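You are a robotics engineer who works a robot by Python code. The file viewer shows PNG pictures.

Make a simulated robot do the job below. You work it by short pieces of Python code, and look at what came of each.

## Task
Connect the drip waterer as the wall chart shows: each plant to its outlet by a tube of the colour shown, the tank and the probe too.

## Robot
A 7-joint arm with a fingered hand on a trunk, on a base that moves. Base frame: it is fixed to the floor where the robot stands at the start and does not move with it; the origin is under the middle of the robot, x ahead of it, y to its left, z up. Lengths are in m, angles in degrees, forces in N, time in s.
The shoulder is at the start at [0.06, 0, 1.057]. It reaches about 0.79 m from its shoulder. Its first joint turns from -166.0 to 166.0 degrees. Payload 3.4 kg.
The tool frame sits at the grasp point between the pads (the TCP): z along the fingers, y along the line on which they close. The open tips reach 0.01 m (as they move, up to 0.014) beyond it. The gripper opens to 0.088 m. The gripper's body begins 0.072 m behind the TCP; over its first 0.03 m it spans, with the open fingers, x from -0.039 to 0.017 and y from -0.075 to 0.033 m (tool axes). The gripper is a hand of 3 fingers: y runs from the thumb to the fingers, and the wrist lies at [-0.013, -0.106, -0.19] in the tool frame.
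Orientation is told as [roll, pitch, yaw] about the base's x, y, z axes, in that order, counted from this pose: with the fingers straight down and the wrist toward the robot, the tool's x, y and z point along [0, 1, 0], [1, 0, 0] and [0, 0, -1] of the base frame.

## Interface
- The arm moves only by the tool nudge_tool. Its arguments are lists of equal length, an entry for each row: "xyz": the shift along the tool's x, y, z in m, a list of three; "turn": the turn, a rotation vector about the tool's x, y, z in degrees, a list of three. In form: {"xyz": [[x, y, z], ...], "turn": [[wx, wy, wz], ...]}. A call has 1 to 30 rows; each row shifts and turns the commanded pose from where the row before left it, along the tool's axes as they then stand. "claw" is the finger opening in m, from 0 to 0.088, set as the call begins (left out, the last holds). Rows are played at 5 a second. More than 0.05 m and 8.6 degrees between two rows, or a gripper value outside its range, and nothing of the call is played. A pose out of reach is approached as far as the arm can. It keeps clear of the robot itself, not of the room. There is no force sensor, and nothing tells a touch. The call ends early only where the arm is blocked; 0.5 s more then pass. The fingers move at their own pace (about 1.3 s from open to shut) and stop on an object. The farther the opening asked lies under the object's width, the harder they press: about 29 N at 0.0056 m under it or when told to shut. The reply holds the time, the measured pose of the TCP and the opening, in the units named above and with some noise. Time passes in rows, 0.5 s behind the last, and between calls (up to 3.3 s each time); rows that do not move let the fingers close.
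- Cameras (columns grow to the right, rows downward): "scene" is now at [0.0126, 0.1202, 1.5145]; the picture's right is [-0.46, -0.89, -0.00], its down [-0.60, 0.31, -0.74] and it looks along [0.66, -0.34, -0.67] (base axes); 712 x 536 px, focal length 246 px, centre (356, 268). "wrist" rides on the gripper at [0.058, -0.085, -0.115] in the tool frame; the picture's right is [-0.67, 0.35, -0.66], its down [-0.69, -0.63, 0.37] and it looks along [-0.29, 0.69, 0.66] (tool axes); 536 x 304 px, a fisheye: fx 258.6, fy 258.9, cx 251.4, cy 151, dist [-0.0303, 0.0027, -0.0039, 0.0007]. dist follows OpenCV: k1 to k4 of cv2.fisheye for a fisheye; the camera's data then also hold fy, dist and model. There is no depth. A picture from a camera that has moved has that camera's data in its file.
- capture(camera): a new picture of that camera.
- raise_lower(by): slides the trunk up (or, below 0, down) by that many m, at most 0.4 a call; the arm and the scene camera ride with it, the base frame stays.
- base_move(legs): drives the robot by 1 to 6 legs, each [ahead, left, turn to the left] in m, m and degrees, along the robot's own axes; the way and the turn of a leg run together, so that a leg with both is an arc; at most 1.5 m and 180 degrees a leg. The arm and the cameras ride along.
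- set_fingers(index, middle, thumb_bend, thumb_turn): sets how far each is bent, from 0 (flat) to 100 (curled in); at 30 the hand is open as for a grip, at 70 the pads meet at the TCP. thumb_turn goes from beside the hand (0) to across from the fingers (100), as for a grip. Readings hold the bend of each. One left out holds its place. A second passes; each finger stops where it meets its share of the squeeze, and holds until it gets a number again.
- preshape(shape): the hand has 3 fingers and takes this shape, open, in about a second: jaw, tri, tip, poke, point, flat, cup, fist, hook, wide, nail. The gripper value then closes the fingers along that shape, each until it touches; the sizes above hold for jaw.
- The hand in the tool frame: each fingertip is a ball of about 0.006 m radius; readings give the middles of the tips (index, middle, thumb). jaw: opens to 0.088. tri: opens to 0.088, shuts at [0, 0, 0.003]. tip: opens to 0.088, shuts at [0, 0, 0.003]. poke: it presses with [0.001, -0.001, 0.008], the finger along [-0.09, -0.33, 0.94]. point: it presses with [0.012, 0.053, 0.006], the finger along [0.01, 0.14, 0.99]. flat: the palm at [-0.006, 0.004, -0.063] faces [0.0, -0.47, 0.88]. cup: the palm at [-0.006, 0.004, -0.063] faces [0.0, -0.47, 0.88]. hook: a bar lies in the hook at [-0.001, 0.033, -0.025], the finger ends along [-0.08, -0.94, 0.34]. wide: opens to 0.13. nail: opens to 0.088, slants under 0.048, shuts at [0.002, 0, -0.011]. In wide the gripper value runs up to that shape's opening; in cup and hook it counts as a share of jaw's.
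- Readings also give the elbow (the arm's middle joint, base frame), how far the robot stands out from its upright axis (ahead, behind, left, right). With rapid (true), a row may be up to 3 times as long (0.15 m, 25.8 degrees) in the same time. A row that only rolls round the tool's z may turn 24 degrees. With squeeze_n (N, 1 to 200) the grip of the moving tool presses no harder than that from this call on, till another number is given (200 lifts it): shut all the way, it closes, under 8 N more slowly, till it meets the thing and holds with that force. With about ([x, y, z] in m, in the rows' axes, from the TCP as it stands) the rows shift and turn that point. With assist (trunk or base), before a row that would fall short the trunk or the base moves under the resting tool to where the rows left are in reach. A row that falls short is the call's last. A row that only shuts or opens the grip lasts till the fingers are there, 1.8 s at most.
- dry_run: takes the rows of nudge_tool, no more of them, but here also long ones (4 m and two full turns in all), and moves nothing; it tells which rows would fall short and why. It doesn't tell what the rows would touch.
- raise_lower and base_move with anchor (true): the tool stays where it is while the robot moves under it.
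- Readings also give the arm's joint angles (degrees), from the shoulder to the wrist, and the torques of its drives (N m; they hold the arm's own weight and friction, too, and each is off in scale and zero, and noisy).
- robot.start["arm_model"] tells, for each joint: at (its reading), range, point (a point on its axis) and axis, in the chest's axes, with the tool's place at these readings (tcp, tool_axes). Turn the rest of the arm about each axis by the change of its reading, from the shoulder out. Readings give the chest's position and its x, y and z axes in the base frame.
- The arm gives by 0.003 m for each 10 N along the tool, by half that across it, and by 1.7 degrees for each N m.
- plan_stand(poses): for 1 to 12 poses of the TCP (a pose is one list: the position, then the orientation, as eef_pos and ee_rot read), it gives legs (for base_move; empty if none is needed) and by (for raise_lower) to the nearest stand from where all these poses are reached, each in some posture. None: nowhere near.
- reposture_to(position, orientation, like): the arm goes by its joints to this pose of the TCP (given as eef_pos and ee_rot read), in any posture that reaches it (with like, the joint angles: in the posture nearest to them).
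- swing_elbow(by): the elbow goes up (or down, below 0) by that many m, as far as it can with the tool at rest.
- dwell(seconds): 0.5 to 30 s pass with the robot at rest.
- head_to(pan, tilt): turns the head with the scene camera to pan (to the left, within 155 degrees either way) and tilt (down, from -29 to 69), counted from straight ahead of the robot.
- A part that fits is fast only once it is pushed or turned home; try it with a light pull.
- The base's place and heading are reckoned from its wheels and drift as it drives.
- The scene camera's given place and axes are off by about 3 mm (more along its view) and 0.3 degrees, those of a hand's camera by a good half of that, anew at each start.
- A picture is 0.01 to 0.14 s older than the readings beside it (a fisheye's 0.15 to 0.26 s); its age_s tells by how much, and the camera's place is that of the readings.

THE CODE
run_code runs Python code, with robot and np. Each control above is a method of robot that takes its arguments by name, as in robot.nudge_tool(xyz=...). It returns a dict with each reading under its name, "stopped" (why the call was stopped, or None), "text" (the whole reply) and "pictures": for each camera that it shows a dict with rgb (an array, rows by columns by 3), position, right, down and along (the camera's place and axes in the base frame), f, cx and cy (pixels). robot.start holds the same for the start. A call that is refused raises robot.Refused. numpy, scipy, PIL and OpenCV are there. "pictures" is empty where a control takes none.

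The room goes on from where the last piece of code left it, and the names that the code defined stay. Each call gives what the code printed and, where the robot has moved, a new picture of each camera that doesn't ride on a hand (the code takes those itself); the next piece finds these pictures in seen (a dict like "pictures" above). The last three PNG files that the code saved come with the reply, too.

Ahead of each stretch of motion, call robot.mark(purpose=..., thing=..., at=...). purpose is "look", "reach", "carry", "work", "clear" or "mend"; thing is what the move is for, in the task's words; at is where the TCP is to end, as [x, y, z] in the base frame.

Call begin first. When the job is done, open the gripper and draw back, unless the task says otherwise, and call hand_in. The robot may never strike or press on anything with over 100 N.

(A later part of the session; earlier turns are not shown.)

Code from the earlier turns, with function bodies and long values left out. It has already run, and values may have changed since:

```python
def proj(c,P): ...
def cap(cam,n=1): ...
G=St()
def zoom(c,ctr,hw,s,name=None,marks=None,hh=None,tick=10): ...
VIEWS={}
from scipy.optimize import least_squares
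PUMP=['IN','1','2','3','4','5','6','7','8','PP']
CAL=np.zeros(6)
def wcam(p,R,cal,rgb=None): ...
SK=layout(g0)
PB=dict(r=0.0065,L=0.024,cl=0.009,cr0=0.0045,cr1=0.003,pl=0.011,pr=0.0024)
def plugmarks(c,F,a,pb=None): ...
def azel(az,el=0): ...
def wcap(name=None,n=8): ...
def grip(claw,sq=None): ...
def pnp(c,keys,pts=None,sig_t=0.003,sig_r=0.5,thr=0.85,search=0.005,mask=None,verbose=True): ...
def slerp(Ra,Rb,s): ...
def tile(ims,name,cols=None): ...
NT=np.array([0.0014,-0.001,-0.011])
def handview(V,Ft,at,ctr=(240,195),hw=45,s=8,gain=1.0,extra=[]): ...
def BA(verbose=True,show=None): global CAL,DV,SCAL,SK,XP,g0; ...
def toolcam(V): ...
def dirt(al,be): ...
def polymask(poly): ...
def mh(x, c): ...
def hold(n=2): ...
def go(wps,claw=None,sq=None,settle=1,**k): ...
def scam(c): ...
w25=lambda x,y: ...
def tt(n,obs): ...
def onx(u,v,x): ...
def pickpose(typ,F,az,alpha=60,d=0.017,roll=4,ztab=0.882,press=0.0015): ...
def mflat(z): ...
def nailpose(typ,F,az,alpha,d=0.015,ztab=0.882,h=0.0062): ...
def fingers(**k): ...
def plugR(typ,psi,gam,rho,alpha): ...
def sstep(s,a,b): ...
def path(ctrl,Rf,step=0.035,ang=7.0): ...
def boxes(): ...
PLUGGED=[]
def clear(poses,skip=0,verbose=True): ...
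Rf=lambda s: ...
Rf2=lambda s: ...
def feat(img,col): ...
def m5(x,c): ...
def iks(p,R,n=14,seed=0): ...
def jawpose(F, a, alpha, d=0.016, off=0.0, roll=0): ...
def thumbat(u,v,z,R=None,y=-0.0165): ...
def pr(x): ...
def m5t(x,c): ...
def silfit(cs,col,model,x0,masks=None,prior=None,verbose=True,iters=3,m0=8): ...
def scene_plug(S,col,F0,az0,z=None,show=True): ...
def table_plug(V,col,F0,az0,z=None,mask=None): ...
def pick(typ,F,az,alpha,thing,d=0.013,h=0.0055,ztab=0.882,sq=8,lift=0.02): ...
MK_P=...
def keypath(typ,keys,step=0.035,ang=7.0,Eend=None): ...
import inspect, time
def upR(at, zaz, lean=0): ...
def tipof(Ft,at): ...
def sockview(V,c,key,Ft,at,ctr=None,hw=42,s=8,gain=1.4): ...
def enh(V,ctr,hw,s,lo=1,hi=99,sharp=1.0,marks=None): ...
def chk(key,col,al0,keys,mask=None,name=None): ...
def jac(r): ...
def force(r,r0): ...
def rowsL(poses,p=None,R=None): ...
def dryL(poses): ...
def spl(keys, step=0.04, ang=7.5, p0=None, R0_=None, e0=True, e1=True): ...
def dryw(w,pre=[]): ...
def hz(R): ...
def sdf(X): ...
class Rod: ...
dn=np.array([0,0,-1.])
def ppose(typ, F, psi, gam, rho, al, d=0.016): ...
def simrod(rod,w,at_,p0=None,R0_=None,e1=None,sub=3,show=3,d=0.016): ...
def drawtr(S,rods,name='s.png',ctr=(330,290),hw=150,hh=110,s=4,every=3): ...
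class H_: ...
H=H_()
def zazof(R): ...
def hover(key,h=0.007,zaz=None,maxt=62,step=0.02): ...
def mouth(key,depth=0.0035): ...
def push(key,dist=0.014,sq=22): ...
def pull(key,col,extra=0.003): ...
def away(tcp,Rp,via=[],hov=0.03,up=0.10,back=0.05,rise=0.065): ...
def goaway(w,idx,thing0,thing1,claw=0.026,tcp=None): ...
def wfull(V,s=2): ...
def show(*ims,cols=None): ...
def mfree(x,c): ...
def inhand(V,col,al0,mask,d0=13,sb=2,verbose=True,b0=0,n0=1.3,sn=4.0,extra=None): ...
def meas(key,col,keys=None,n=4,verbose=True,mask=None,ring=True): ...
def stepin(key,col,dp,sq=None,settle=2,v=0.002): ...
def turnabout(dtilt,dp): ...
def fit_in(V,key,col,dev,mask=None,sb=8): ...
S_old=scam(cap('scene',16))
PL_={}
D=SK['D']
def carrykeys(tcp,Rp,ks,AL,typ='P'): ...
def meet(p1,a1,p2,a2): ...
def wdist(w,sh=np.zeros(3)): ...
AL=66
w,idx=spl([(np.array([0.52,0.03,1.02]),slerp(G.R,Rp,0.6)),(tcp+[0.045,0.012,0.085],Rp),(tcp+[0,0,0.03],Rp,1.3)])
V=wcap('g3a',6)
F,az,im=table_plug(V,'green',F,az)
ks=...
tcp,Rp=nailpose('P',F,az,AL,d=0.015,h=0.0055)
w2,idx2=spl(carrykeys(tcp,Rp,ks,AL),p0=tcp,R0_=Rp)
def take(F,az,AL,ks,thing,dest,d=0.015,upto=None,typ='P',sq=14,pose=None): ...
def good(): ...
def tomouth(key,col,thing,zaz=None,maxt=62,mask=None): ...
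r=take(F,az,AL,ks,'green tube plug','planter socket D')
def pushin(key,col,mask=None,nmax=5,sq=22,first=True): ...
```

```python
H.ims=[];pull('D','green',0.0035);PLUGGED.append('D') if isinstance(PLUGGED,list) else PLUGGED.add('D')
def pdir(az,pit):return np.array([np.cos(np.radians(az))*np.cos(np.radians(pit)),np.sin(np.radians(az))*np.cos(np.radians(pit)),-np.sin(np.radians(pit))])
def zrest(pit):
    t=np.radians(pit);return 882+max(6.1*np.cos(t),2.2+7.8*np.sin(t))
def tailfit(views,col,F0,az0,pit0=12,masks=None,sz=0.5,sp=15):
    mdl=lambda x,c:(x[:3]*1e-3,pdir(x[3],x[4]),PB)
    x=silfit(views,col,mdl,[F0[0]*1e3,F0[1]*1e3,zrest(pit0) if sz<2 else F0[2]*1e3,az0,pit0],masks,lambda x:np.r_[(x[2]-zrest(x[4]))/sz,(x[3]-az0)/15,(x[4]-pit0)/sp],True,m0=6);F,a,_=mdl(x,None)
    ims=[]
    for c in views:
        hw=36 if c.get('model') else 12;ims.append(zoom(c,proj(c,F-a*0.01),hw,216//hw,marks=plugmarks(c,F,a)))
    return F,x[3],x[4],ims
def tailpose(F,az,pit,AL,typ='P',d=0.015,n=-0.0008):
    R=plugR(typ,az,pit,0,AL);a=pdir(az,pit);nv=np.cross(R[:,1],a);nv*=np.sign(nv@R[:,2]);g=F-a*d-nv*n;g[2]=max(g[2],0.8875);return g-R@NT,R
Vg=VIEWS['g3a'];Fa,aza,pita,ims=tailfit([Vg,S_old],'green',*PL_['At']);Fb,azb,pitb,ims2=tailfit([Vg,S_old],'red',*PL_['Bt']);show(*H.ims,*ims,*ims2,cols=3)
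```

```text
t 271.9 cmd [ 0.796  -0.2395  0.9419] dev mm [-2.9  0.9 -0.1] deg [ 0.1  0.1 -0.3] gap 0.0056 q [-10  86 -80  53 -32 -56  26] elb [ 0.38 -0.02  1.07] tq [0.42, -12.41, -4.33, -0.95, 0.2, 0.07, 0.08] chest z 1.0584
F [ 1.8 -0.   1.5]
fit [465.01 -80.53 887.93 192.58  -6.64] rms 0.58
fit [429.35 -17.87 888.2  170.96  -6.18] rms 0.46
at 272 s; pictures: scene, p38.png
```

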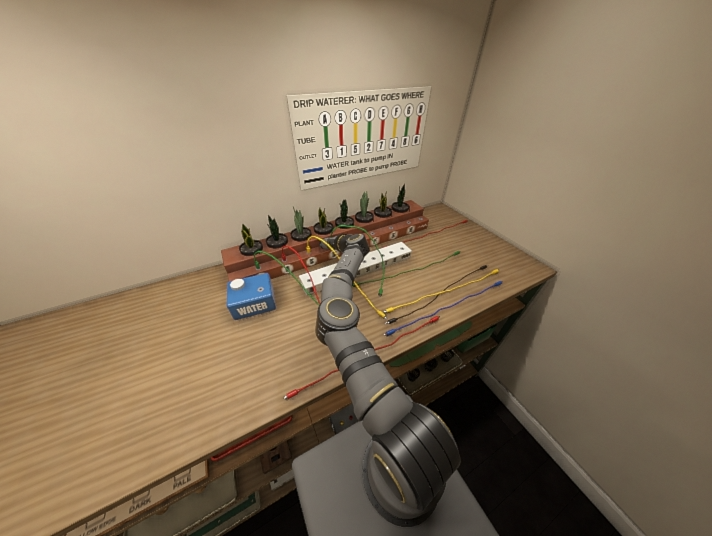

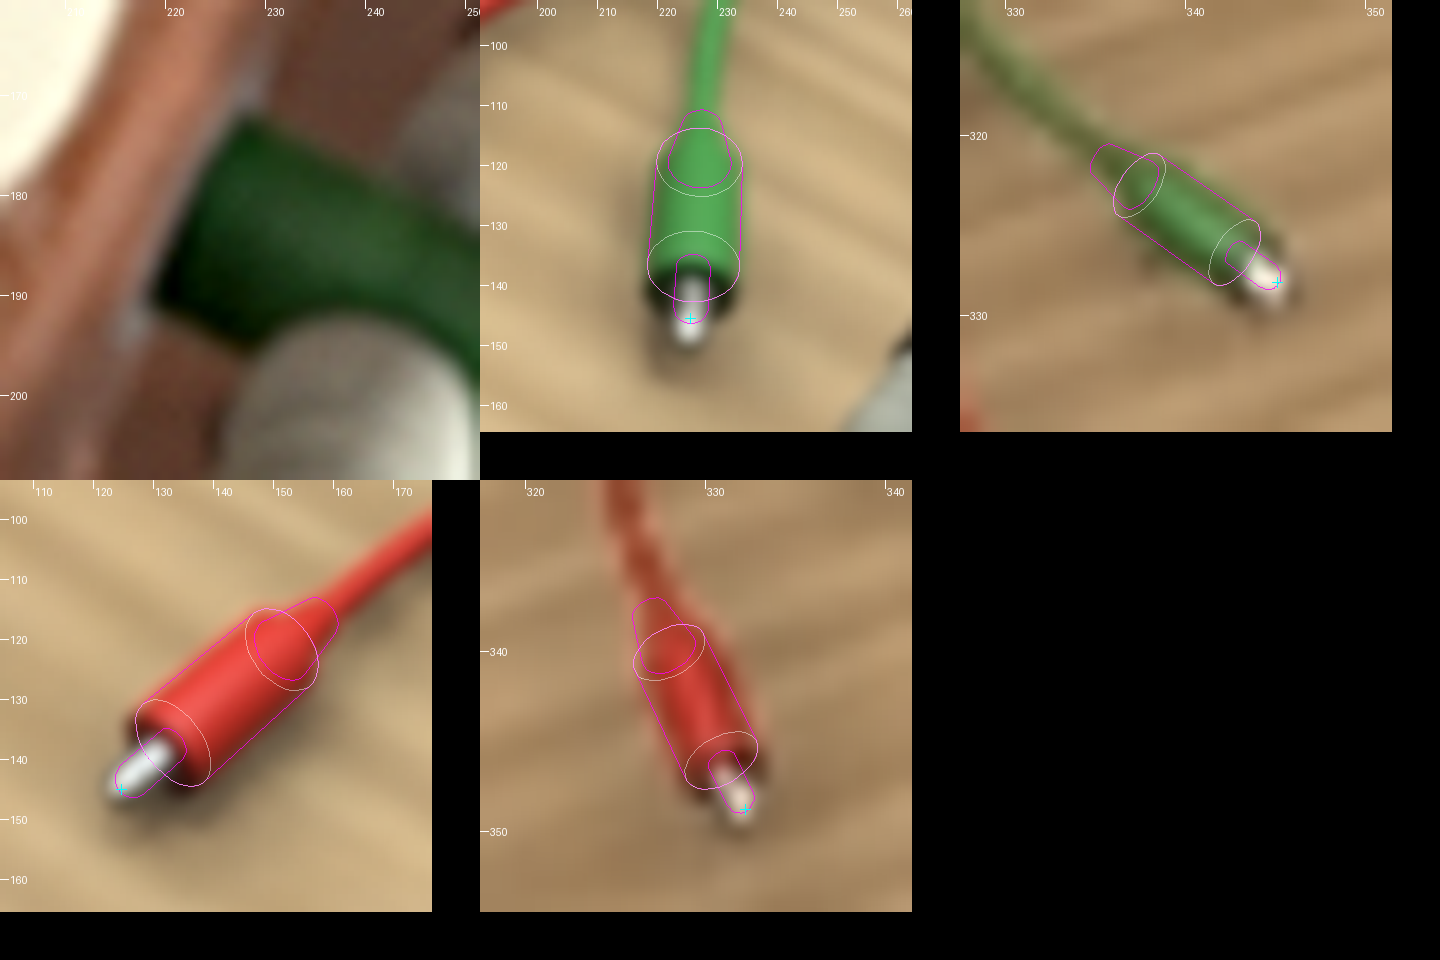

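```python
F,az=PL_['At'];AL=62;tcp,Rp=nailpose('P',F,az,AL,d=0.015,h=0.0055);print(wdist([(tcp,Rp)]))
w,idx=away(tcp,Rp,via=[(np.array([0.64,-0.17,1.08]),slerp(G.R,Rp,0.45))],up=0.09)
def second(F,az,sock,key,zaz,AL,mids,typ='P',h=0.035):
    # keys for a second end: pitch down about the closing line, turning to the final heading
    s=SK[key];psi1=zaz+180;da=(psi1-az+180)%360-180
    return [(np.r_[F[:2]+(s[:2]-F[:2])*f+np.array(o),z],az+da*t,g,0) for f,o,z,t,g in mids]+[(s+[0,0,h],az+da,90,0)]
def loose(sock,F,az,bulge=0):
    s=SK[sock];e=F-s;e[2]=0;rod=Rod([F,F-azel(az)*0.05,s+e*0.5+[0,0,0.02],s+e*0.15+[0,0,0.09],s+[0,0,0.05],s],L=0.48,Lg=0.14)
    for i in range(20):rod.step((F,azel(az)),(s,dn))
    return rod
ks=second(F,az,'A','3',-28,AL,[(0.2,(0,0),0.965,0.2,35),(0.6,(0,0),1.01,0.6,70)])
w2,idx2=spl(carrykeys(tcp,Rp,ks,AL),p0=tcp,R0_=Rp);print(wdist(w2).round(2));dryw(w2,w[::3]+[(tcp,Rp)]);clear(w2[3:])
rod=simrod(loose('A',F,az),w2,dirt(AL,0),tcp,Rp,e1=(SK['A'],dn),show=2);S=scam(cap('scene',4));drawtr(S,[rod],name='s1.png')
```

```text
[0.5075]
20 rows (every 1): every row is in reach

clearance mm (row, ball): {'plugD': (9, 0, 1), 'table': (1, 18, 3)}
[0.51 0.51 0.5  0.5  0.49 0.48 0.47 0.46 0.46 0.45 0.45 0.44 0.44 0.43 0.43 0.43 0.43]
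17 rows (every 1): every row is in reach

clearance mm (row, ball): {}
1 [ 0.47 -0.08  0.9 ] tail [0.82  0.046 0.931] 27 -90 My -4 |M| 4
3 [ 0.48 -0.08  0.92] tail [0.82  0.046 0.931] 36 -90 My -3 |M| 3
5 [ 0.5  -0.09  0.95] tail [0.82  0.046 0.931] 45 -90 My -1 |M| 1
7 [ 0.52 -0.11  0.97] tail [0.82  0.046 0.931] 51 -90 My 2 |M| 2
9 [ 0.55 -0.13  1.  ] tail [0.82  0.046 0.931] 55 -90 My 5 |M| 6
11 [ 0.58 -0.15  1.02] tail [0.82  0.046 0.931] 57 -90 My 7 |M| 9
13 [ 0.61 -0.18  1.01] tail [0.82  0.046 0.931] 58 -90 My 6 |M| 11
15 [ 0.65 -0.21  0.98] tail [0.82  0.046 0.931] 57 -90 My 2 |M| 11
16 [ 0.66 -0.21  0.97] tail [0.82  0.046 0.931] 57 -90 My 1 |M| 10
end [0.82  0.046 0.931] 57 -90
at 272 s; pictures: scene, s1.png
```

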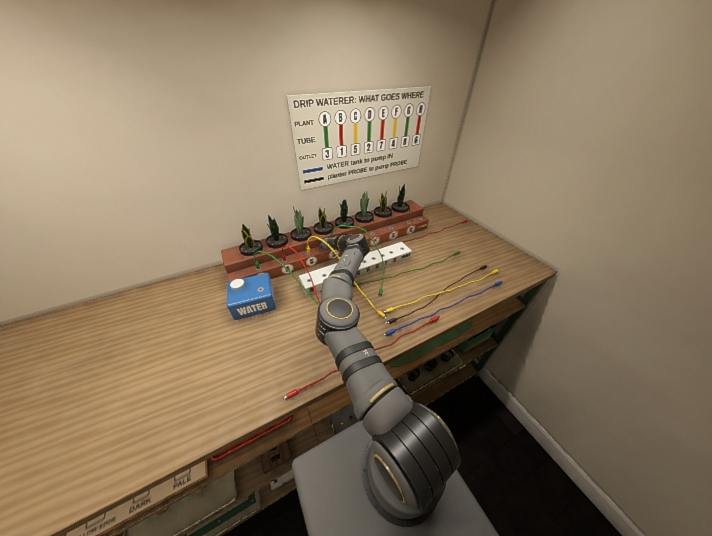

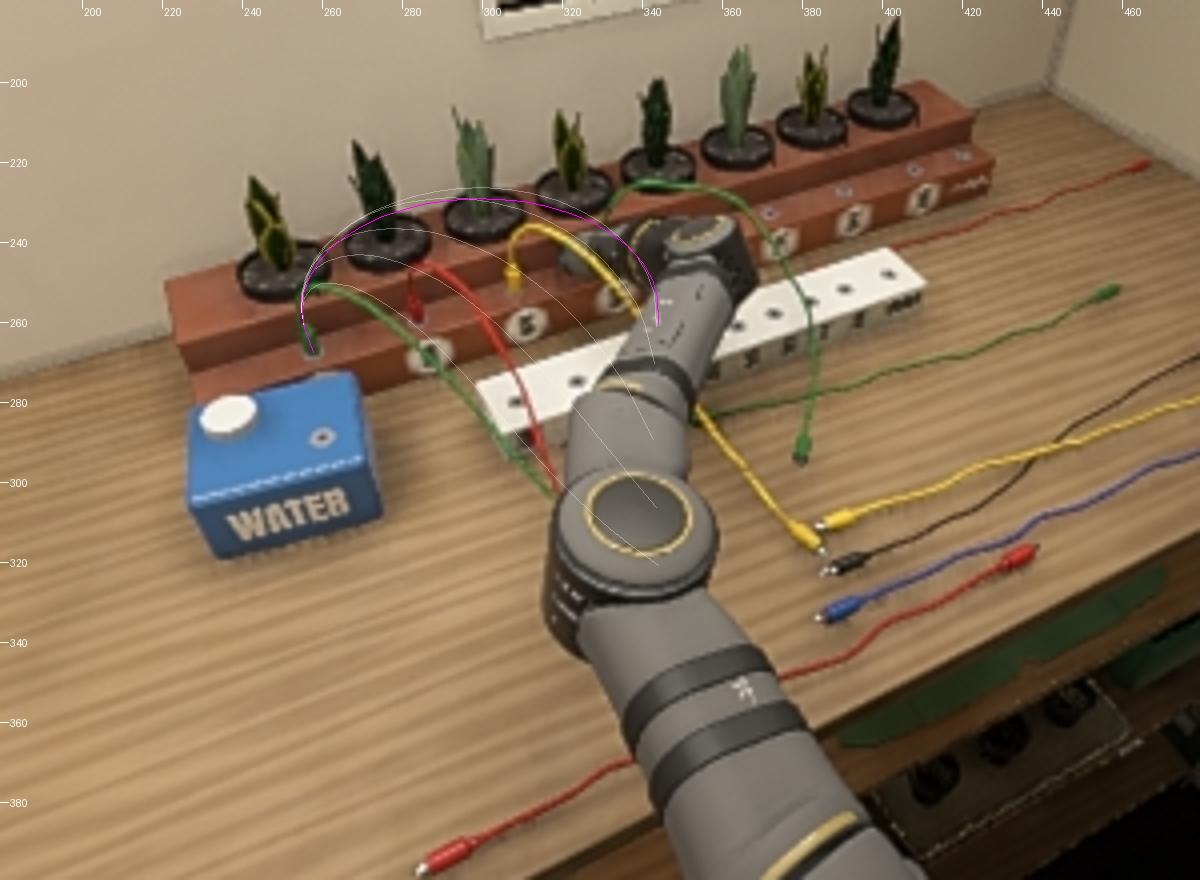

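```python
def pull(key,col,extra=0.0065):
    Fz=force(G.r,H.r0)[0][2];r=go([(G.p+[0,0,0.00044*Fz+extra],None,0.0045)],settle=1,quiet=True);H.F=force(r,H.r0)[0];print('pull F',H.F.round(1))
    V=wcap(None,3);H.ims.append(enh(V,proj(V,V['tp']+V['tR']@H.Ft),24,8));return r
H.ims=[];pull('D','green',0.0028)
if H.F[2]<-1.5:
    w,idx=away(tcp,Rp,via=[(np.array([0.64,-0.17,1.08]),slerp(G.R,Rp,0.45))],up=0.09)
    r=goaway(w,idx,'green plug in socket D','free plug of the green tube from A',tcp=tcp)
    V=wcap('Ata',6);F,az,im=table_plug(V,'green',F,az);print(F,az)
    show(*H.ims,enh(H.Vrel,proj(H.Vrel,D+[0,0,0.01]),30,8),im);show(wfull(V))
```

```text
pull F [-0.8 -0.1 -6.8]
20 rows (every 1): every row is in reach

clearance mm (row, ball): {'plugD': (9, 0, 1), 'table': (1, 18, 3)}
t 279.2 cmd [ 0.4715 -0.0778  0.9071] dev mm [-0.4  2.  -0.3] deg [-0.1 -0.  -0.2] gap 0.027 q [ -15   59  -44   71 -137 -111   44] elb [0.35 0.02 1.17] tq [-0.22, -11.53, -3.07, -3.71, 0.07, -0.38, 0.01] chest z 1.0565
fit [463.02 -83.57 192.25] rms 0.67
[ 0.463  -0.0836  0.888 ] 192.25452717844735
at 279 s; pictures: scene, p39.png, p40.png
```

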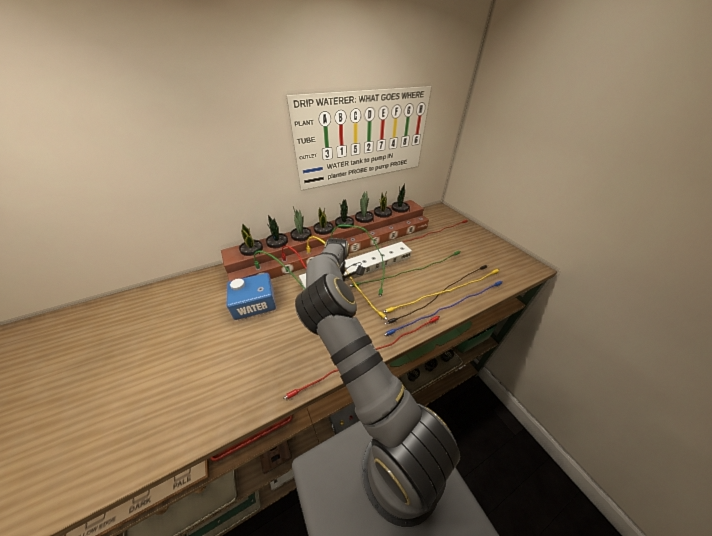

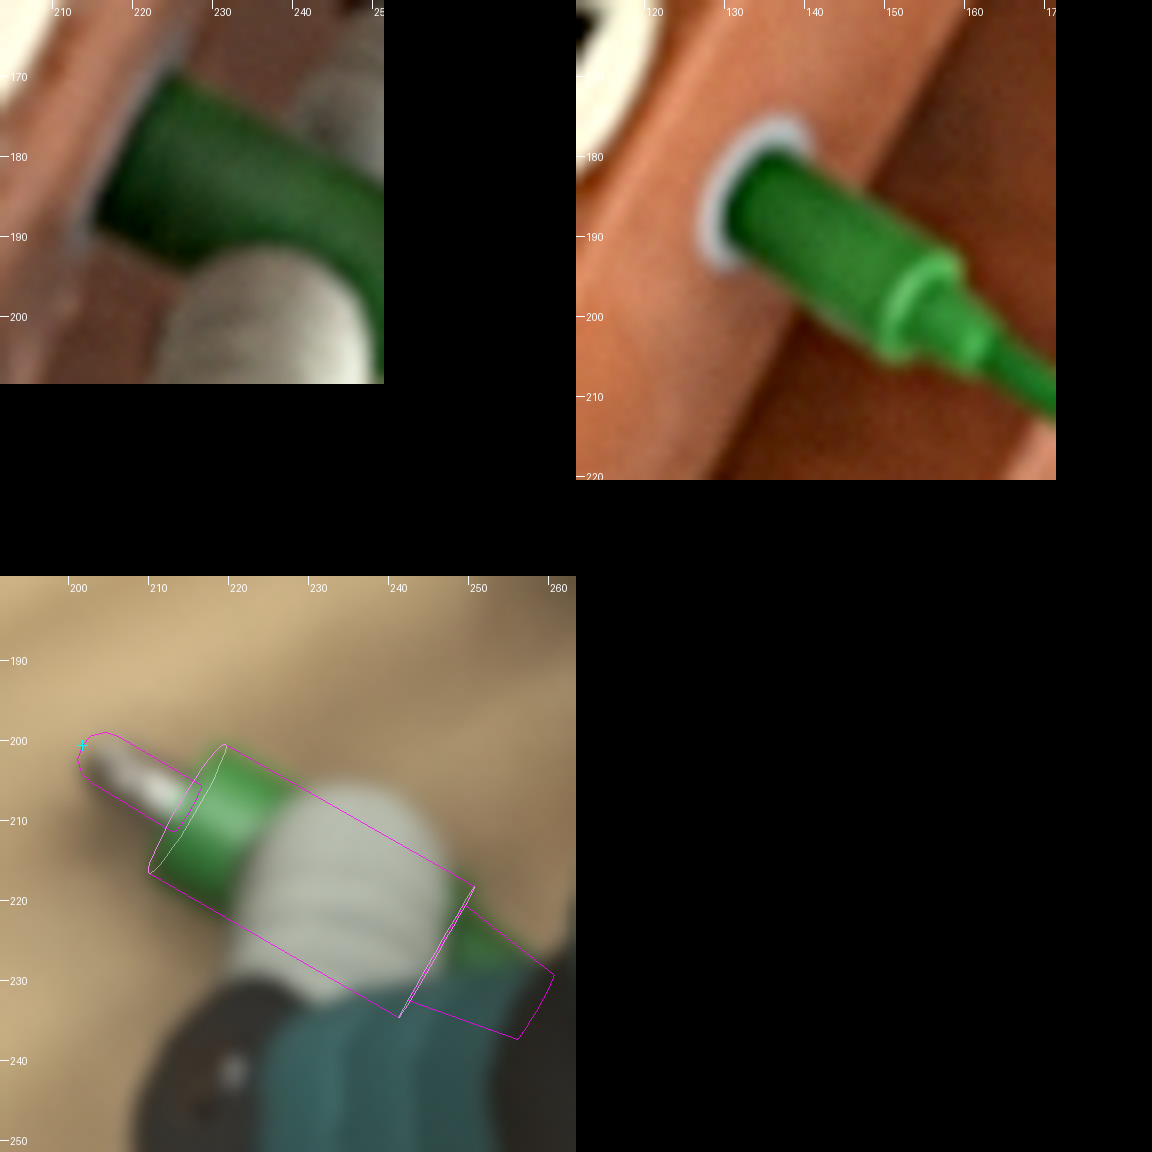

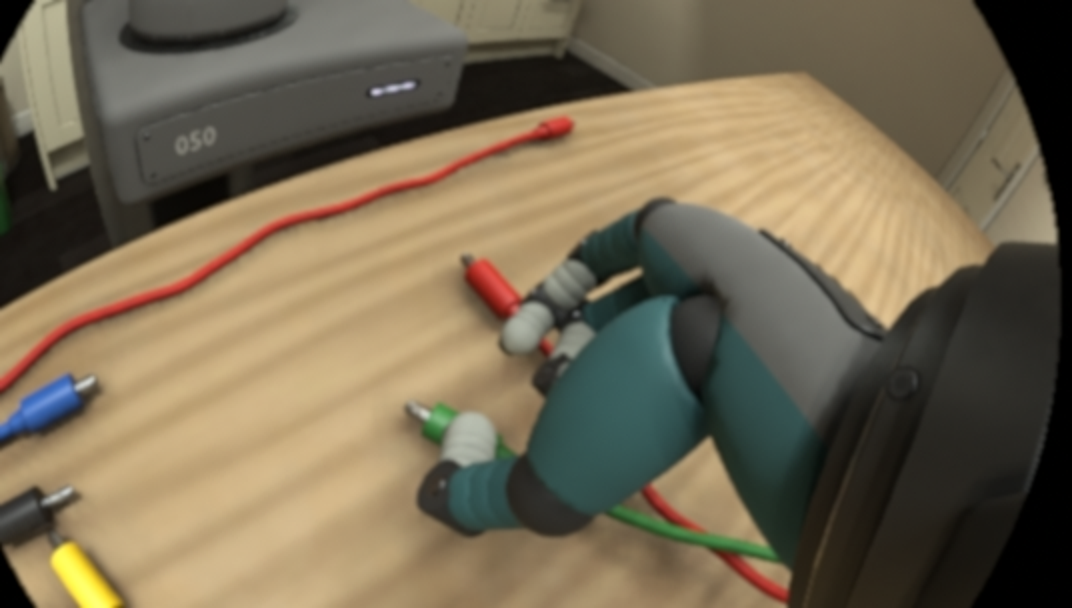

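```python
ks=second(F,az,'A','3',-28,AL,[(0.2,(0,-0.005),0.97,0.2,33),(0.6,(-0.01,-0.035),1.015,0.6,65)],h=0.04)
r=take(F,az,AL,ks,'free plug of the green tube from A','pump outlet 3')
if r:
    ok=tomouth('3','green','push green plug into pump outlet 3',maxt=66);show(*H.ims,cols=2);show(wfull(H.V))
```

```text
17 rows (every 1): every row is in reach

t 282.5 gap 0.0075 tips [[0.0024, 0.0078, -0.0101], [-0.0067, -0.0032, -0.045], [0.0018, -0.0131, -0.0116]] bend [74.0, 97.0, 50.0, 100.0] dev [-0.6  1.8 -1.2] tq [0.04, -11.9, -3.12, -4.14, 0.05, -0.44, 0.05]
t 283.9 cmd [ 0.4762 -0.0819  0.9103] dev mm [-1.5 -0.5 -1.3] deg [-0.3  0.1 -0.5] gap 0.0074 q [ -14   58  -44   72 -134 -110   46] elb [0.35 0.01 1.18] tq [-0.2, -11.86, -3.39, -3.76, 0.02, -0.45, 0.04] chest z 1.0565
t 287.6 cmd [ 0.6629 -0.214   0.9742] dev mm [-2.2  1.   0.2] deg [-0.2  0.  -0.5] gap 0.0052 q [ -2  39 -36  98 -66 -58 -14] elb [ 0.3  -0.03  1.24] tq [-0.17, -10.17, -2.25, -5.06, 0.7, -0.31, 0.02] chest z 1.0565
pnp ['3', '4', '5'] dev mm/deg [-1.52  0.27  0.8   0.14  0.02  0.04] rms px 0.04
al 54.7 be 2.4 d 13.7 n 1.1 tip-socket [ 1.4  0.  33.5] pin [ 0.13 -0.02 -0.99]
clearance mm (row, ball): {}
t 288.9 cmd [ 0.6641 -0.2141  0.9466] dev mm [-1.2 -0.8  0.2] deg [-0.1 -0.2 -0.2] gap 0.0051 q [ -1  43 -36  92 -74 -57  -5] elb [ 0.31 -0.03  1.23] tq [0.29, -10.33, -2.2, -4.94, 0.73, -0.26, 0.01] chest z 1.0565
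pnp ['4'] dev mm/deg [ 0.55 -0.6   1.9  -0.04  0.01  0.01] rms px 0.0
al 53.3 be 2.9 d 14.1 n 1.8 tip-socket [ 3.4 -1.2  7.7] pin [ 0.02 -0.   -1.  ]
t 290.4 cmd [ 0.6608 -0.2129  0.9343] dev mm [-2.  0.  1.] deg [-0.3 -0.3 -0.2] gap 0.0042 q [ -1  44 -36  94 -72 -58  -8] elb [ 0.31 -0.03  1.23] tq [0.19, -8.25, -1.85, -3.13, -0.13, -0.18, 0.09] chest z 1.0565
F [ 2.9 -1.2  3.1]
al 42.9 be 0.6 d 8.7 n -0.4 tip-socket [-0.  -0.6 -0.8] pin [ 0.17 -0.12 -0.98]
at 291 s; pictures: scene, p41.png, p42.png
```

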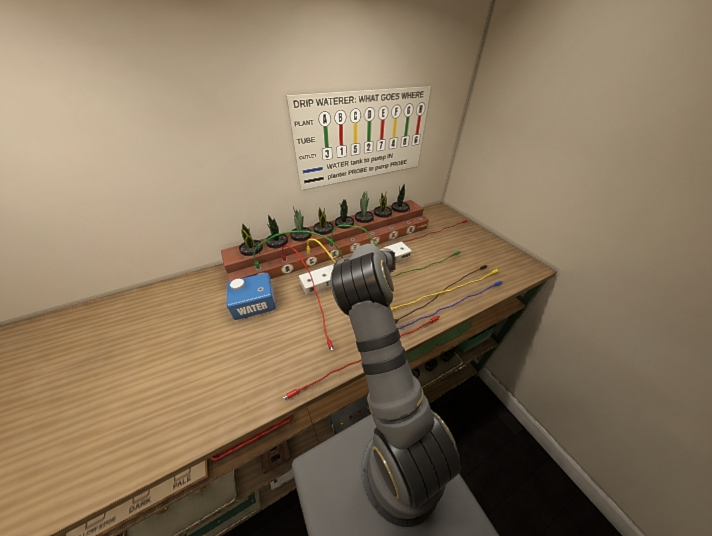

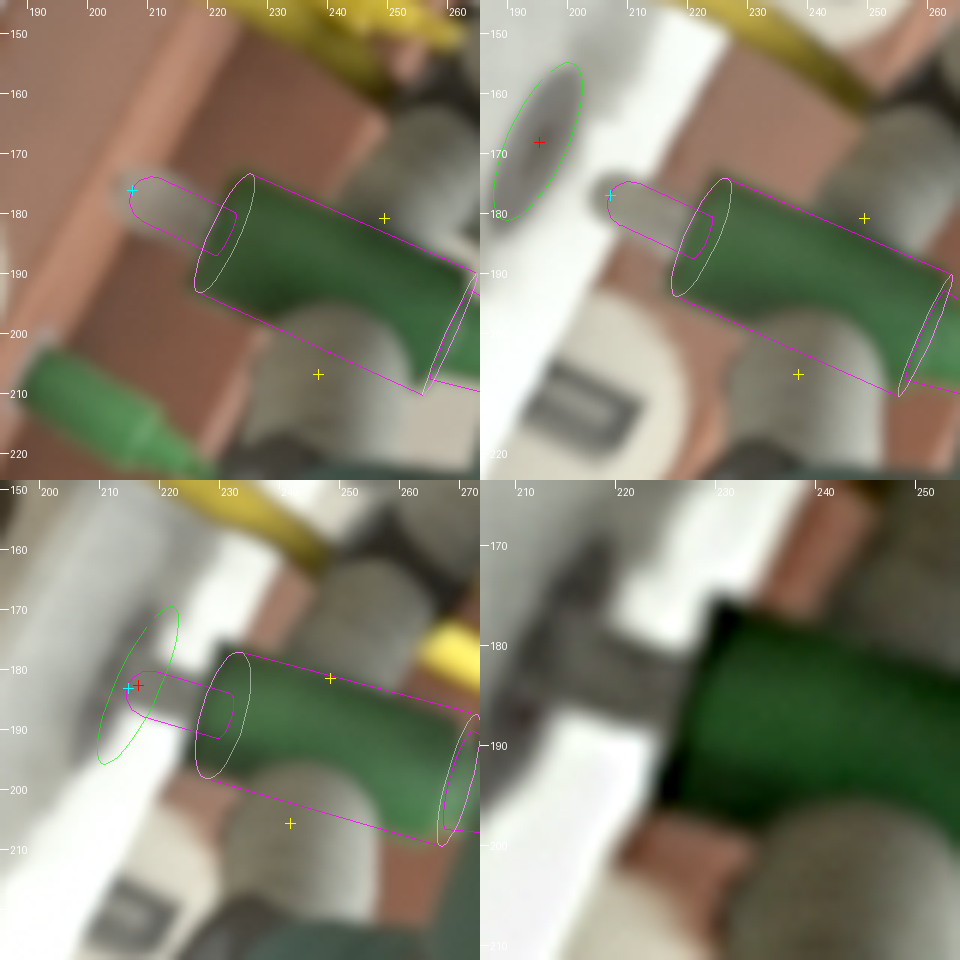

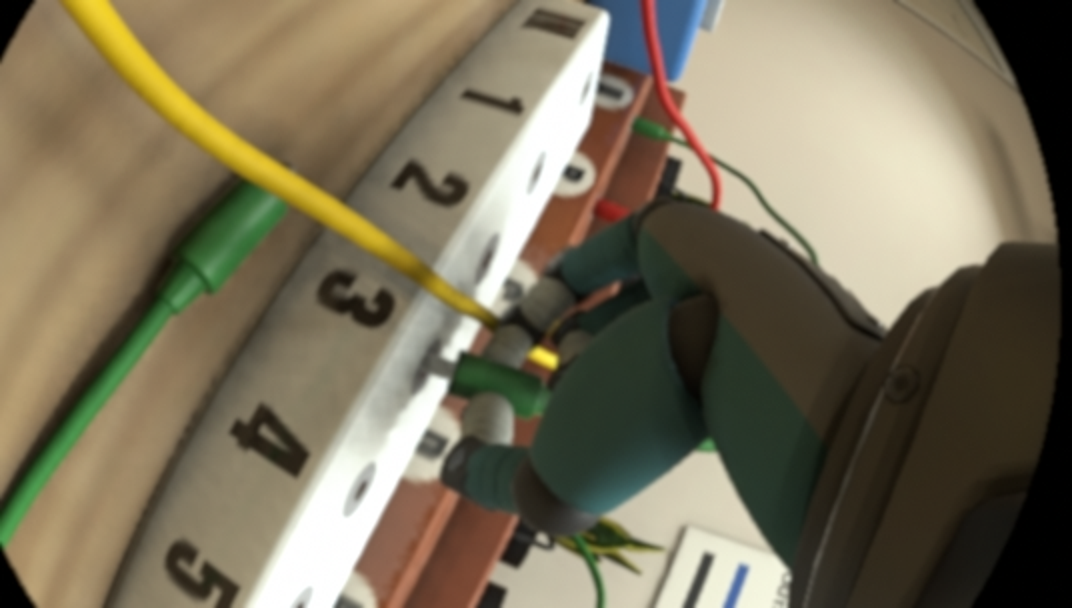

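```python
H.ims=[];stepin('3','green',[3.6,-2.0,-1.5],v=0.0015,settle=1);show(*H.ims,sockview(H.V,H.c,'3',H.Ft,H.at,hw=30))
```

```text
t 291.4 F [ 1.8 -0.   3.7] gap 0.0032
al 52.0 be 0.2 d 8.6 n -0.1 tip-socket [ 1.1 -1.7 -2.5] pin [ 0.02 -0.06 -1.  ]
  depth ~ 0.9
at 292 s; pictures: scene, p43.png
```

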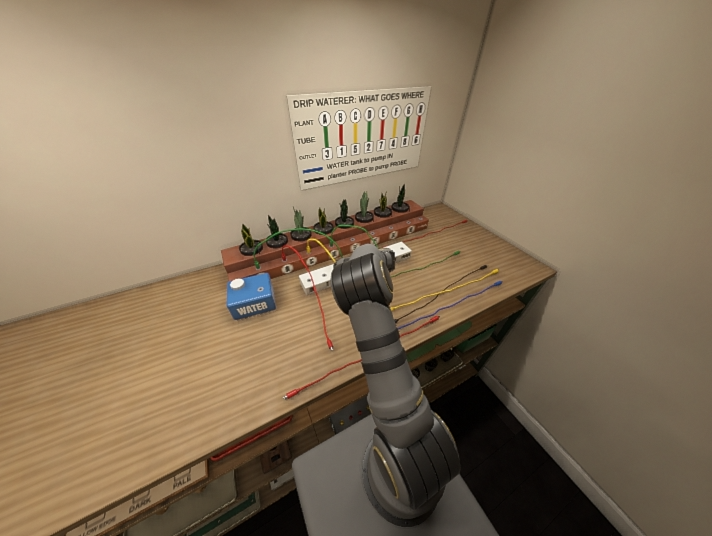

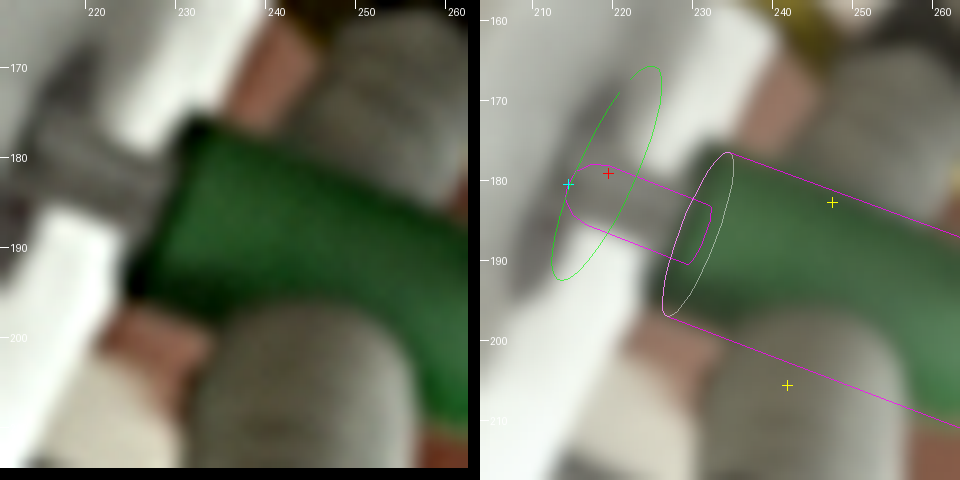

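```python
H.ims=[];p0=G.p.copy();robot.mark(purpose='mend',thing='set the green pin into the mouth of outlet 3',at=(p0+[0.004,0,-0.002]).tolist())
r=go([(p0+[-0.0003,0,0.0045],None),(p0+[0.0035,-0.0003,0.0045],None)],settle=1,quiet=True)
meas('3','green',keys=['1','2','4','5','6']);H.ims.append(enh(H.V,(222,183),24,10));show(*H.ims)
```

```text
pnp ['1', '4'] dev mm/deg [-1.81 -0.28  0.13 -0.11  0.03  0.1 ] rms px 0.01
al 51.9 be 1.0 d 10.3 n 0.8 tip-socket [ 3.9 -2.4  0.5] pin [ 0.03 -0.05 -1.  ]
at 293 s; pictures: scene, p44.png
```

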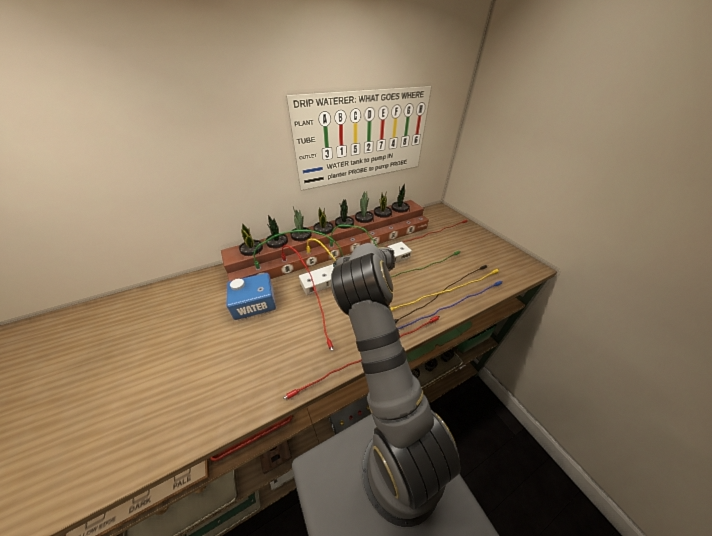

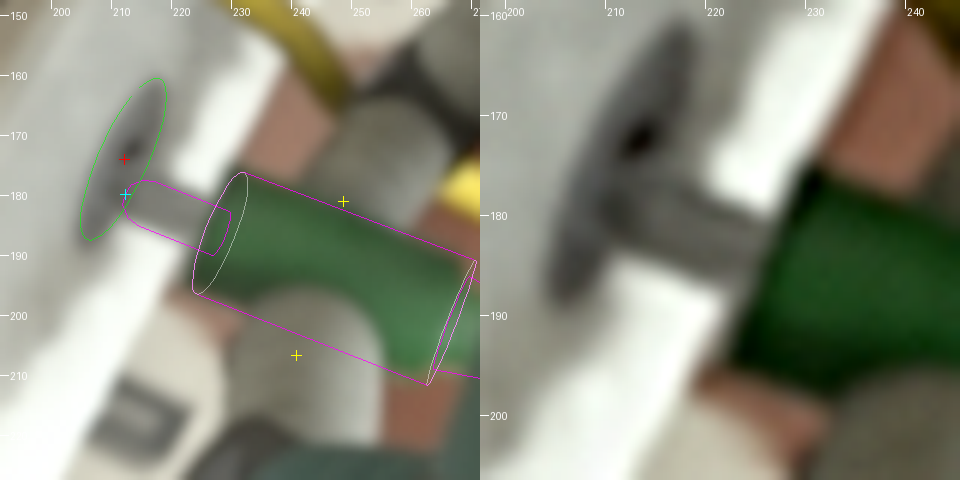

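```python
from scipy.ndimage import map_coordinates
def outline(c,F,a,ds=1.6):
    # silhouette points (3D) with outward image normals: body sides, both end arcs, pin, cone
    v=F-c['position'];e1=np.cross(a,v);e1/=np.linalg.norm(e1);e2=np.cross(e1,a);e2*=np.sign(e2@v);r,L,pr,pl=PB['r'],PB['L'],PB['pr'],PB['pl']
    dist=np.linalg.norm(v-a*(v@a));P=[];Q=[];kind=[]
    def side(s,rr,sg,k):
        t=-rr/dist;u=sg*np.sqrt(1-t*t)*e1+t*e2;P.append(F+a*s+rr*u);Q.append(F+a*s+(rr+3e-4)*u);kind.append(k)
    for sg in(1,-1):
        for s in np.linspace(-0.002,-L+0.002,16):side(s,r,sg,0)
        for s in np.linspace(0.003,pl-pr,5):side(s,pr,sg,1)
        for s in np.linspace(0.003,0.008,4):side(-L-s,PB['cr0']+(PB['cr1']-PB['cr0'])*s/PB['cl'],sg,4)
    vn=(F+a*pl-c['position']);vn/=np.linalg.norm(vn);ap=a-vn*(a@vn);ap/=np.linalg.norm(ap)
    for t in np.linspace(-1.1,1.1,7):
        u=np.cos(t)*ap+np.sin(t)*e1;P.append(F+a*(pl-pr)+pr*u);Q.append(F+a*(pl-pr)+(pr+3e-4)*u);kind.append(2)
    # near-side rims of both ends: they are seen whichever way the plug leans
    for s,sg,k,ts in((0,1,3,np.linspace(-0.95,0.95,11)),(-L,-1,5,np.linspace(-0.95,0.95,11))):
        for t in ts:
            u=np.sin(t)*e1-np.cos(t)*e2;P.append(F+a*s+r*u);Q.append(F+a*(s+sg*3e-4)+r*u);kind.append(k)
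    p=proj(c,np.array(P));n=proj(c,np.array(Q))-p;return p,n/np.linalg.norm(n,axis=1)[:,None],np.array(kind)
def edgefit(V,x0,mask,prior,model=mh,c=None,verbose=True,iters=4):
    c=toolcam(V) if c is None else c;I=V['rgb'].astype(float);I=np.stack([I.mean(-1)*1.2,(I[...,0]-I[...,1]),(I[...,2]-0.5*(I[...,0]+I[...,1]))],-1);x=np.array(x0,float)
    for it in range(iters):
        F,a,_=model(x,c);p,n,k=outline(c,F,a);W=(3.5,2.5,2.0,1.6)[min(it,3)];ts=np.arange(-W-1,W+1.01,0.25);U=p[:,None]+n[:,None]*ts[None,:,None];tn=np.c_[-n[:,1],n[:,0]]
        Y=sum(np.stack([map_coordinates(I[...,j],[(U+o*tn[:,None])[...,1],(U+o*tn[:,None])[...,0]],order=1,mode='nearest') for j in range(3)],-1) for o in(-0.6,0.6))/2
        g=np.linalg.norm(Y[:,8:]-Y[:,:-8],axis=-1);tt=ts[4:-4];j=(g*np.exp(-0.5*(tt/(1.5*W))**2)).argmax(1);ok=(j>0)&(j<len(tt)-1);off=np.zeros(len(p));wt=np.zeros(len(p))
        for i in np.where(ok)[0]:
            m=(np.abs(tt-tt[j[i]])<1.3);ww=np.maximum(g[i,m]-0.6*g[i,j[i]],0);off[i]=(ww*tt[m]).sum()/ww.sum();wt[i]=min(1,g[i,j[i]]/22)
        q=p+n*off[:,None]
        if mask is not None:wt*=~mask[np.clip(q[:,1].round().astype(int),0,303),np.clip(q[:,0].round().astype(int),0,535)]
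        wt[k==4]*=0.5
        def f(x):
            F,a,_=model(x,c);p2,_,_=outline(c,F,a);e=(((p2-q)*n).sum(1)+x[-1]*np.isin(k,(0,1,2,4)))/0.45;return np.r_[wt*np.sign(e)*np.sqrt(np.log1p(e*e)),prior(x),x[-1]/0.15]
        s=least_squares(f,x,max_nfev=12);x=s.x
    sd=np.sqrt(np.diag(np.linalg.inv(s.jac.T@s.jac)))
    if verbose:print('edge',x.round(2),'sd',sd.round(1),'cost %.1f'%s.cost,'n',(wt>0.3).sum())
    H.q=q[wt>0.3];return x
def hprior(al0,d0,n0=1.3,sb=8,sy=0.6,sn=3.):
    mid=np.array([2.2,-2.0,-11.])
    def pr(x):
        p=dirt(x[3],x[4]);n=np.cross([0,1,0],p);n/=np.linalg.norm(n);n*=np.sign(n[2]);w=x[:3]-mid
        return np.r_[w[1]/sy,w@p/0.1,x[4]/sb,(x[3]-al0)/25,(w@n-n0)/sn,(x[5]-d0)/4]
    return pr
Vn=wcap('Atx',12);ims=[]
for nm,col,al,d0 in(('Atx','green',55,10),('y1b','yellow',61,14),('r1e','red',48,18),('y1a','yellow',61,14)):
    V_=VIEWS[nm];F_,a_,x=inhand(V_,col,al,MK_P,d0=d0,verbose=False);print(nm,x.round(1));t0=time.time()
    x=edgefit(V_,np.r_[x,0],MK_P,hprior(al,d0));F_,a_,_=mh(x,None);print('   tip',(tipof(F_,a_)*1e3).round(1),round(time.time()-t0,2))
    ims.append(handview(V_,F_,a_,ctr=(238,190),hw=40,s=9,gain=1.3,extra=[(q,(255,255,0)) for q in H.q]))
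show(*ims,cols=2)
```

```text
Atx [  1.7  -1.8 -10.3  51.8   1.1  10.4]
edge [  2.11  -2.1  -10.84  60.67  -4.06  11.44   0.13] sd [0.3 0.4 0.5 1.7 1.2 0.2 0.1] cost 8.2 n 44
   tip [20.8 -3.6 -0.4] 0.81
y1b [ 1.5 -2.1 -9.6 62.8 -0.9 14.6]
edge [  1.46  -2.12 -10.    53.24   3.65  14.72   0.27] sd [0.4 0.5 0.5 0.8 0.7 0.2 0.1] cost 8.5 n 53
   tip [21.2 -0.5  4.8] 0.62
r1e [ 1.1 -1.9 -9.8 47.6 -0.5 18.4]
edge [  2.37  -2.72 -11.36  50.94  -7.49  17.67   0.22] sd [0.4 0.5 0.6 1.9 1.5 0.3 0.1] cost 9.1 n 50
   tip [23.7 -6.3  5.9] 0.7
y1a [ 1.2 -1.9 -9.1 61.9  1.8 14.6]
edge [  1.76  -2.39 -10.23  58.11   4.79  14.69   0.06] sd [0.4 0.4 0.5 0.9 0.7 0.2 0.1] cost 6.9 n 53
   tip [22.7 -0.3  2.8] 0.55
at 293 s; pictures: p45.png
```

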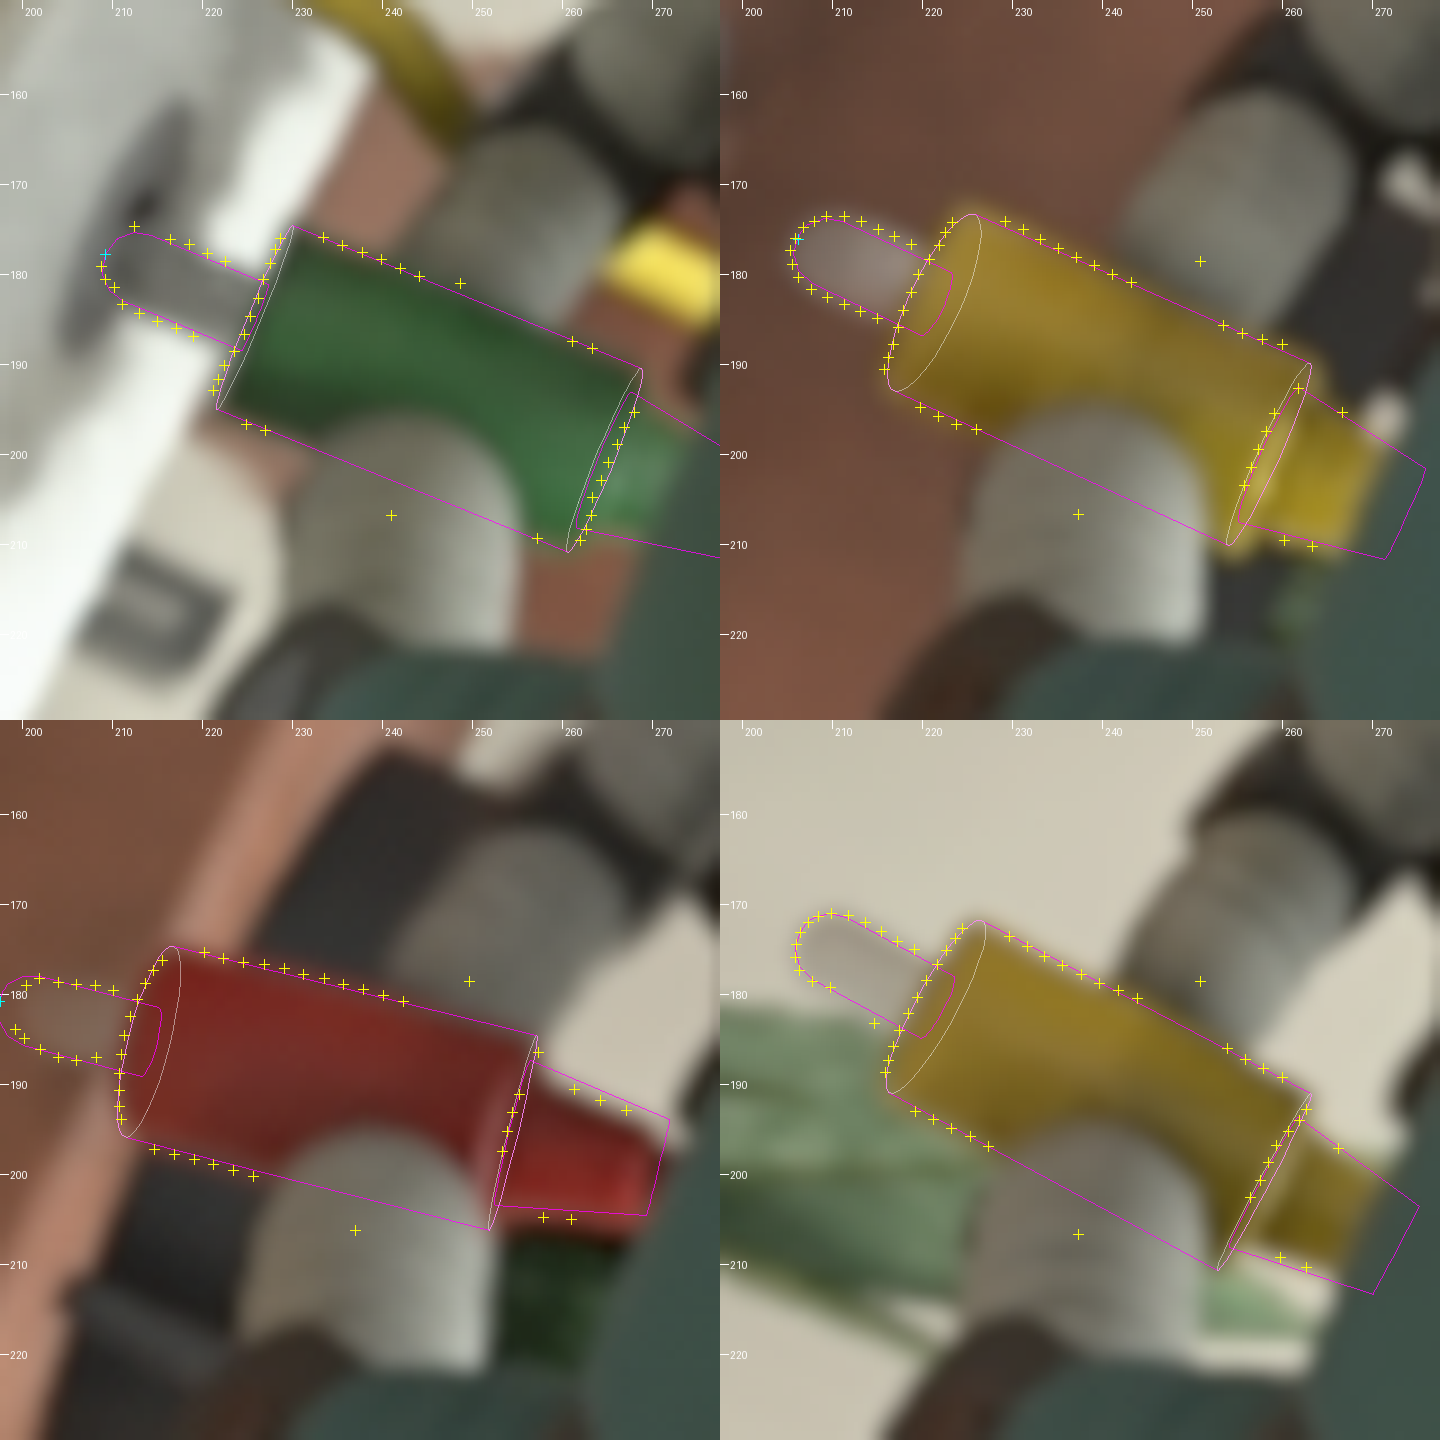

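```python
def meas(key,col,keys=None,n=4,verbose=True,mask=None,ring=True,we=0.5,edge=None):
    mk=MK_P if mask is None else mask
    V=wcap(None,n);Ft,at,x=inhand(V,col,H.al,mk,d0=H.d,b0=0,sb=2,verbose=False,n0=H.n0);H.al=x[3];H.d=x[5];H.n0=0.7*H.n+0.3*1.3;txt=''
    if ring if edge is None else edge:
        xe=edgefit(V,np.r_[x,0.15],mk,hprior(x[3],x[5],sb=5),verbose=False,iters=3);F1,a1,_=mh(xe,None);t0,t1=tipof(Ft,at),tipof(F1,a1)
        cm=toolcam(V)['position'];dr=np.linalg.norm(t1-cm)-np.linalg.norm(t0-cm);txt='edge al %.0f be %.0f dr %.1f'%(xe[3],xe[4],dr*1e3)
        at=at*(1-we)+a1*we;at/=np.linalg.norm(at);tip=cm+(t1-cm)*(1-(1-we)*dr/np.linalg.norm(t1-cm));Ft=tip-at*PB['pl']
    near=[k for k in (sorted(SK,key=lambda k:np.linalg.norm(SK[k]-SK[key]))[:7] if keys is None else keys) if k not in PLUGGED and (k in PUMP)==(key in PUMP)][:5]
    if ring:
        dv=np.array(G.r['eef_pos'])-G.p;dv=0.5*np.r_[dv[:2],0] if getattr(H,'devp',None) is None else H.devp
        Vp=wcam(G.p+dv,G.R,CAL,V['rgb']);c=pnp(Vp,near,verbose=verbose,search=0.004,sig_t=0.0015)
        if np.allclose(c['tp'],Vp['tp']) and key in near:c=pnp(Vp,[key],verbose=verbose,search=0.008,thr=0.72,sig_t=0.0015)
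        H.devp=c['tp']-G.p
    else:c=V
    H.V,H.c,H.Ft,H.at=V,c,Ft,at;H.e=c['tp']+c['tR']@tipof(Ft,at)-SK[key];H.dev=c['tp']-G.p;H.pin=c['tR']@at
    if verbose:print('al %.1f be %.1f d %.1f n %.1f'%(x[3],x[4],x[5],H.n),txt,'dev',(H.dev*1e3).round(1),'tip-socket',(H.e*1e3).round(1),'pin',H.pin.round(2))
    H.ims.append(sockview(V,c,key,Ft,at,hw=40,s=6))
H.ims=[];H.devp=np.array([-0.0018,-0.0003,0]);meas('3','green',keys=['1','4','5'],we=0.9)
e=H.e;p0=G.p.copy();r=go([(p0+[-e[0],-e[1],0.0008],None),(p0-e+[0,0,-0.0035],None,0.002)],settle=1,quiet=True);print(force(r,H.r0)[0].round(1))
meas('3','green',ring=False);H.ims.append(enh(H.V,(222,183),24,10));show(*H.ims)
```

```text
pnp ['1', '4'] dev mm/deg [ 0.1   0.06  0.15 -0.11  0.02  0.03] rms px 0.0
al 51.6 be 1.1 d 10.4 n 0.9 edge al 61 be -4 dr -4.4 dev [-1.7 -0.2  0.1] tip-socket [-0.2 -2.6 -0.6] pin [-0.13 -0.06 -0.99]
[ 0.4 -0.6  2.1]
al 52.2 be 1.6 d 10.4 n 0.8  dev [0. 0. 0.] tip-socket [ 5.9  0.8 -2.6] pin [ 0.03 -0.03 -1.  ]
at 294 s; pictures: scene, p46.png
```

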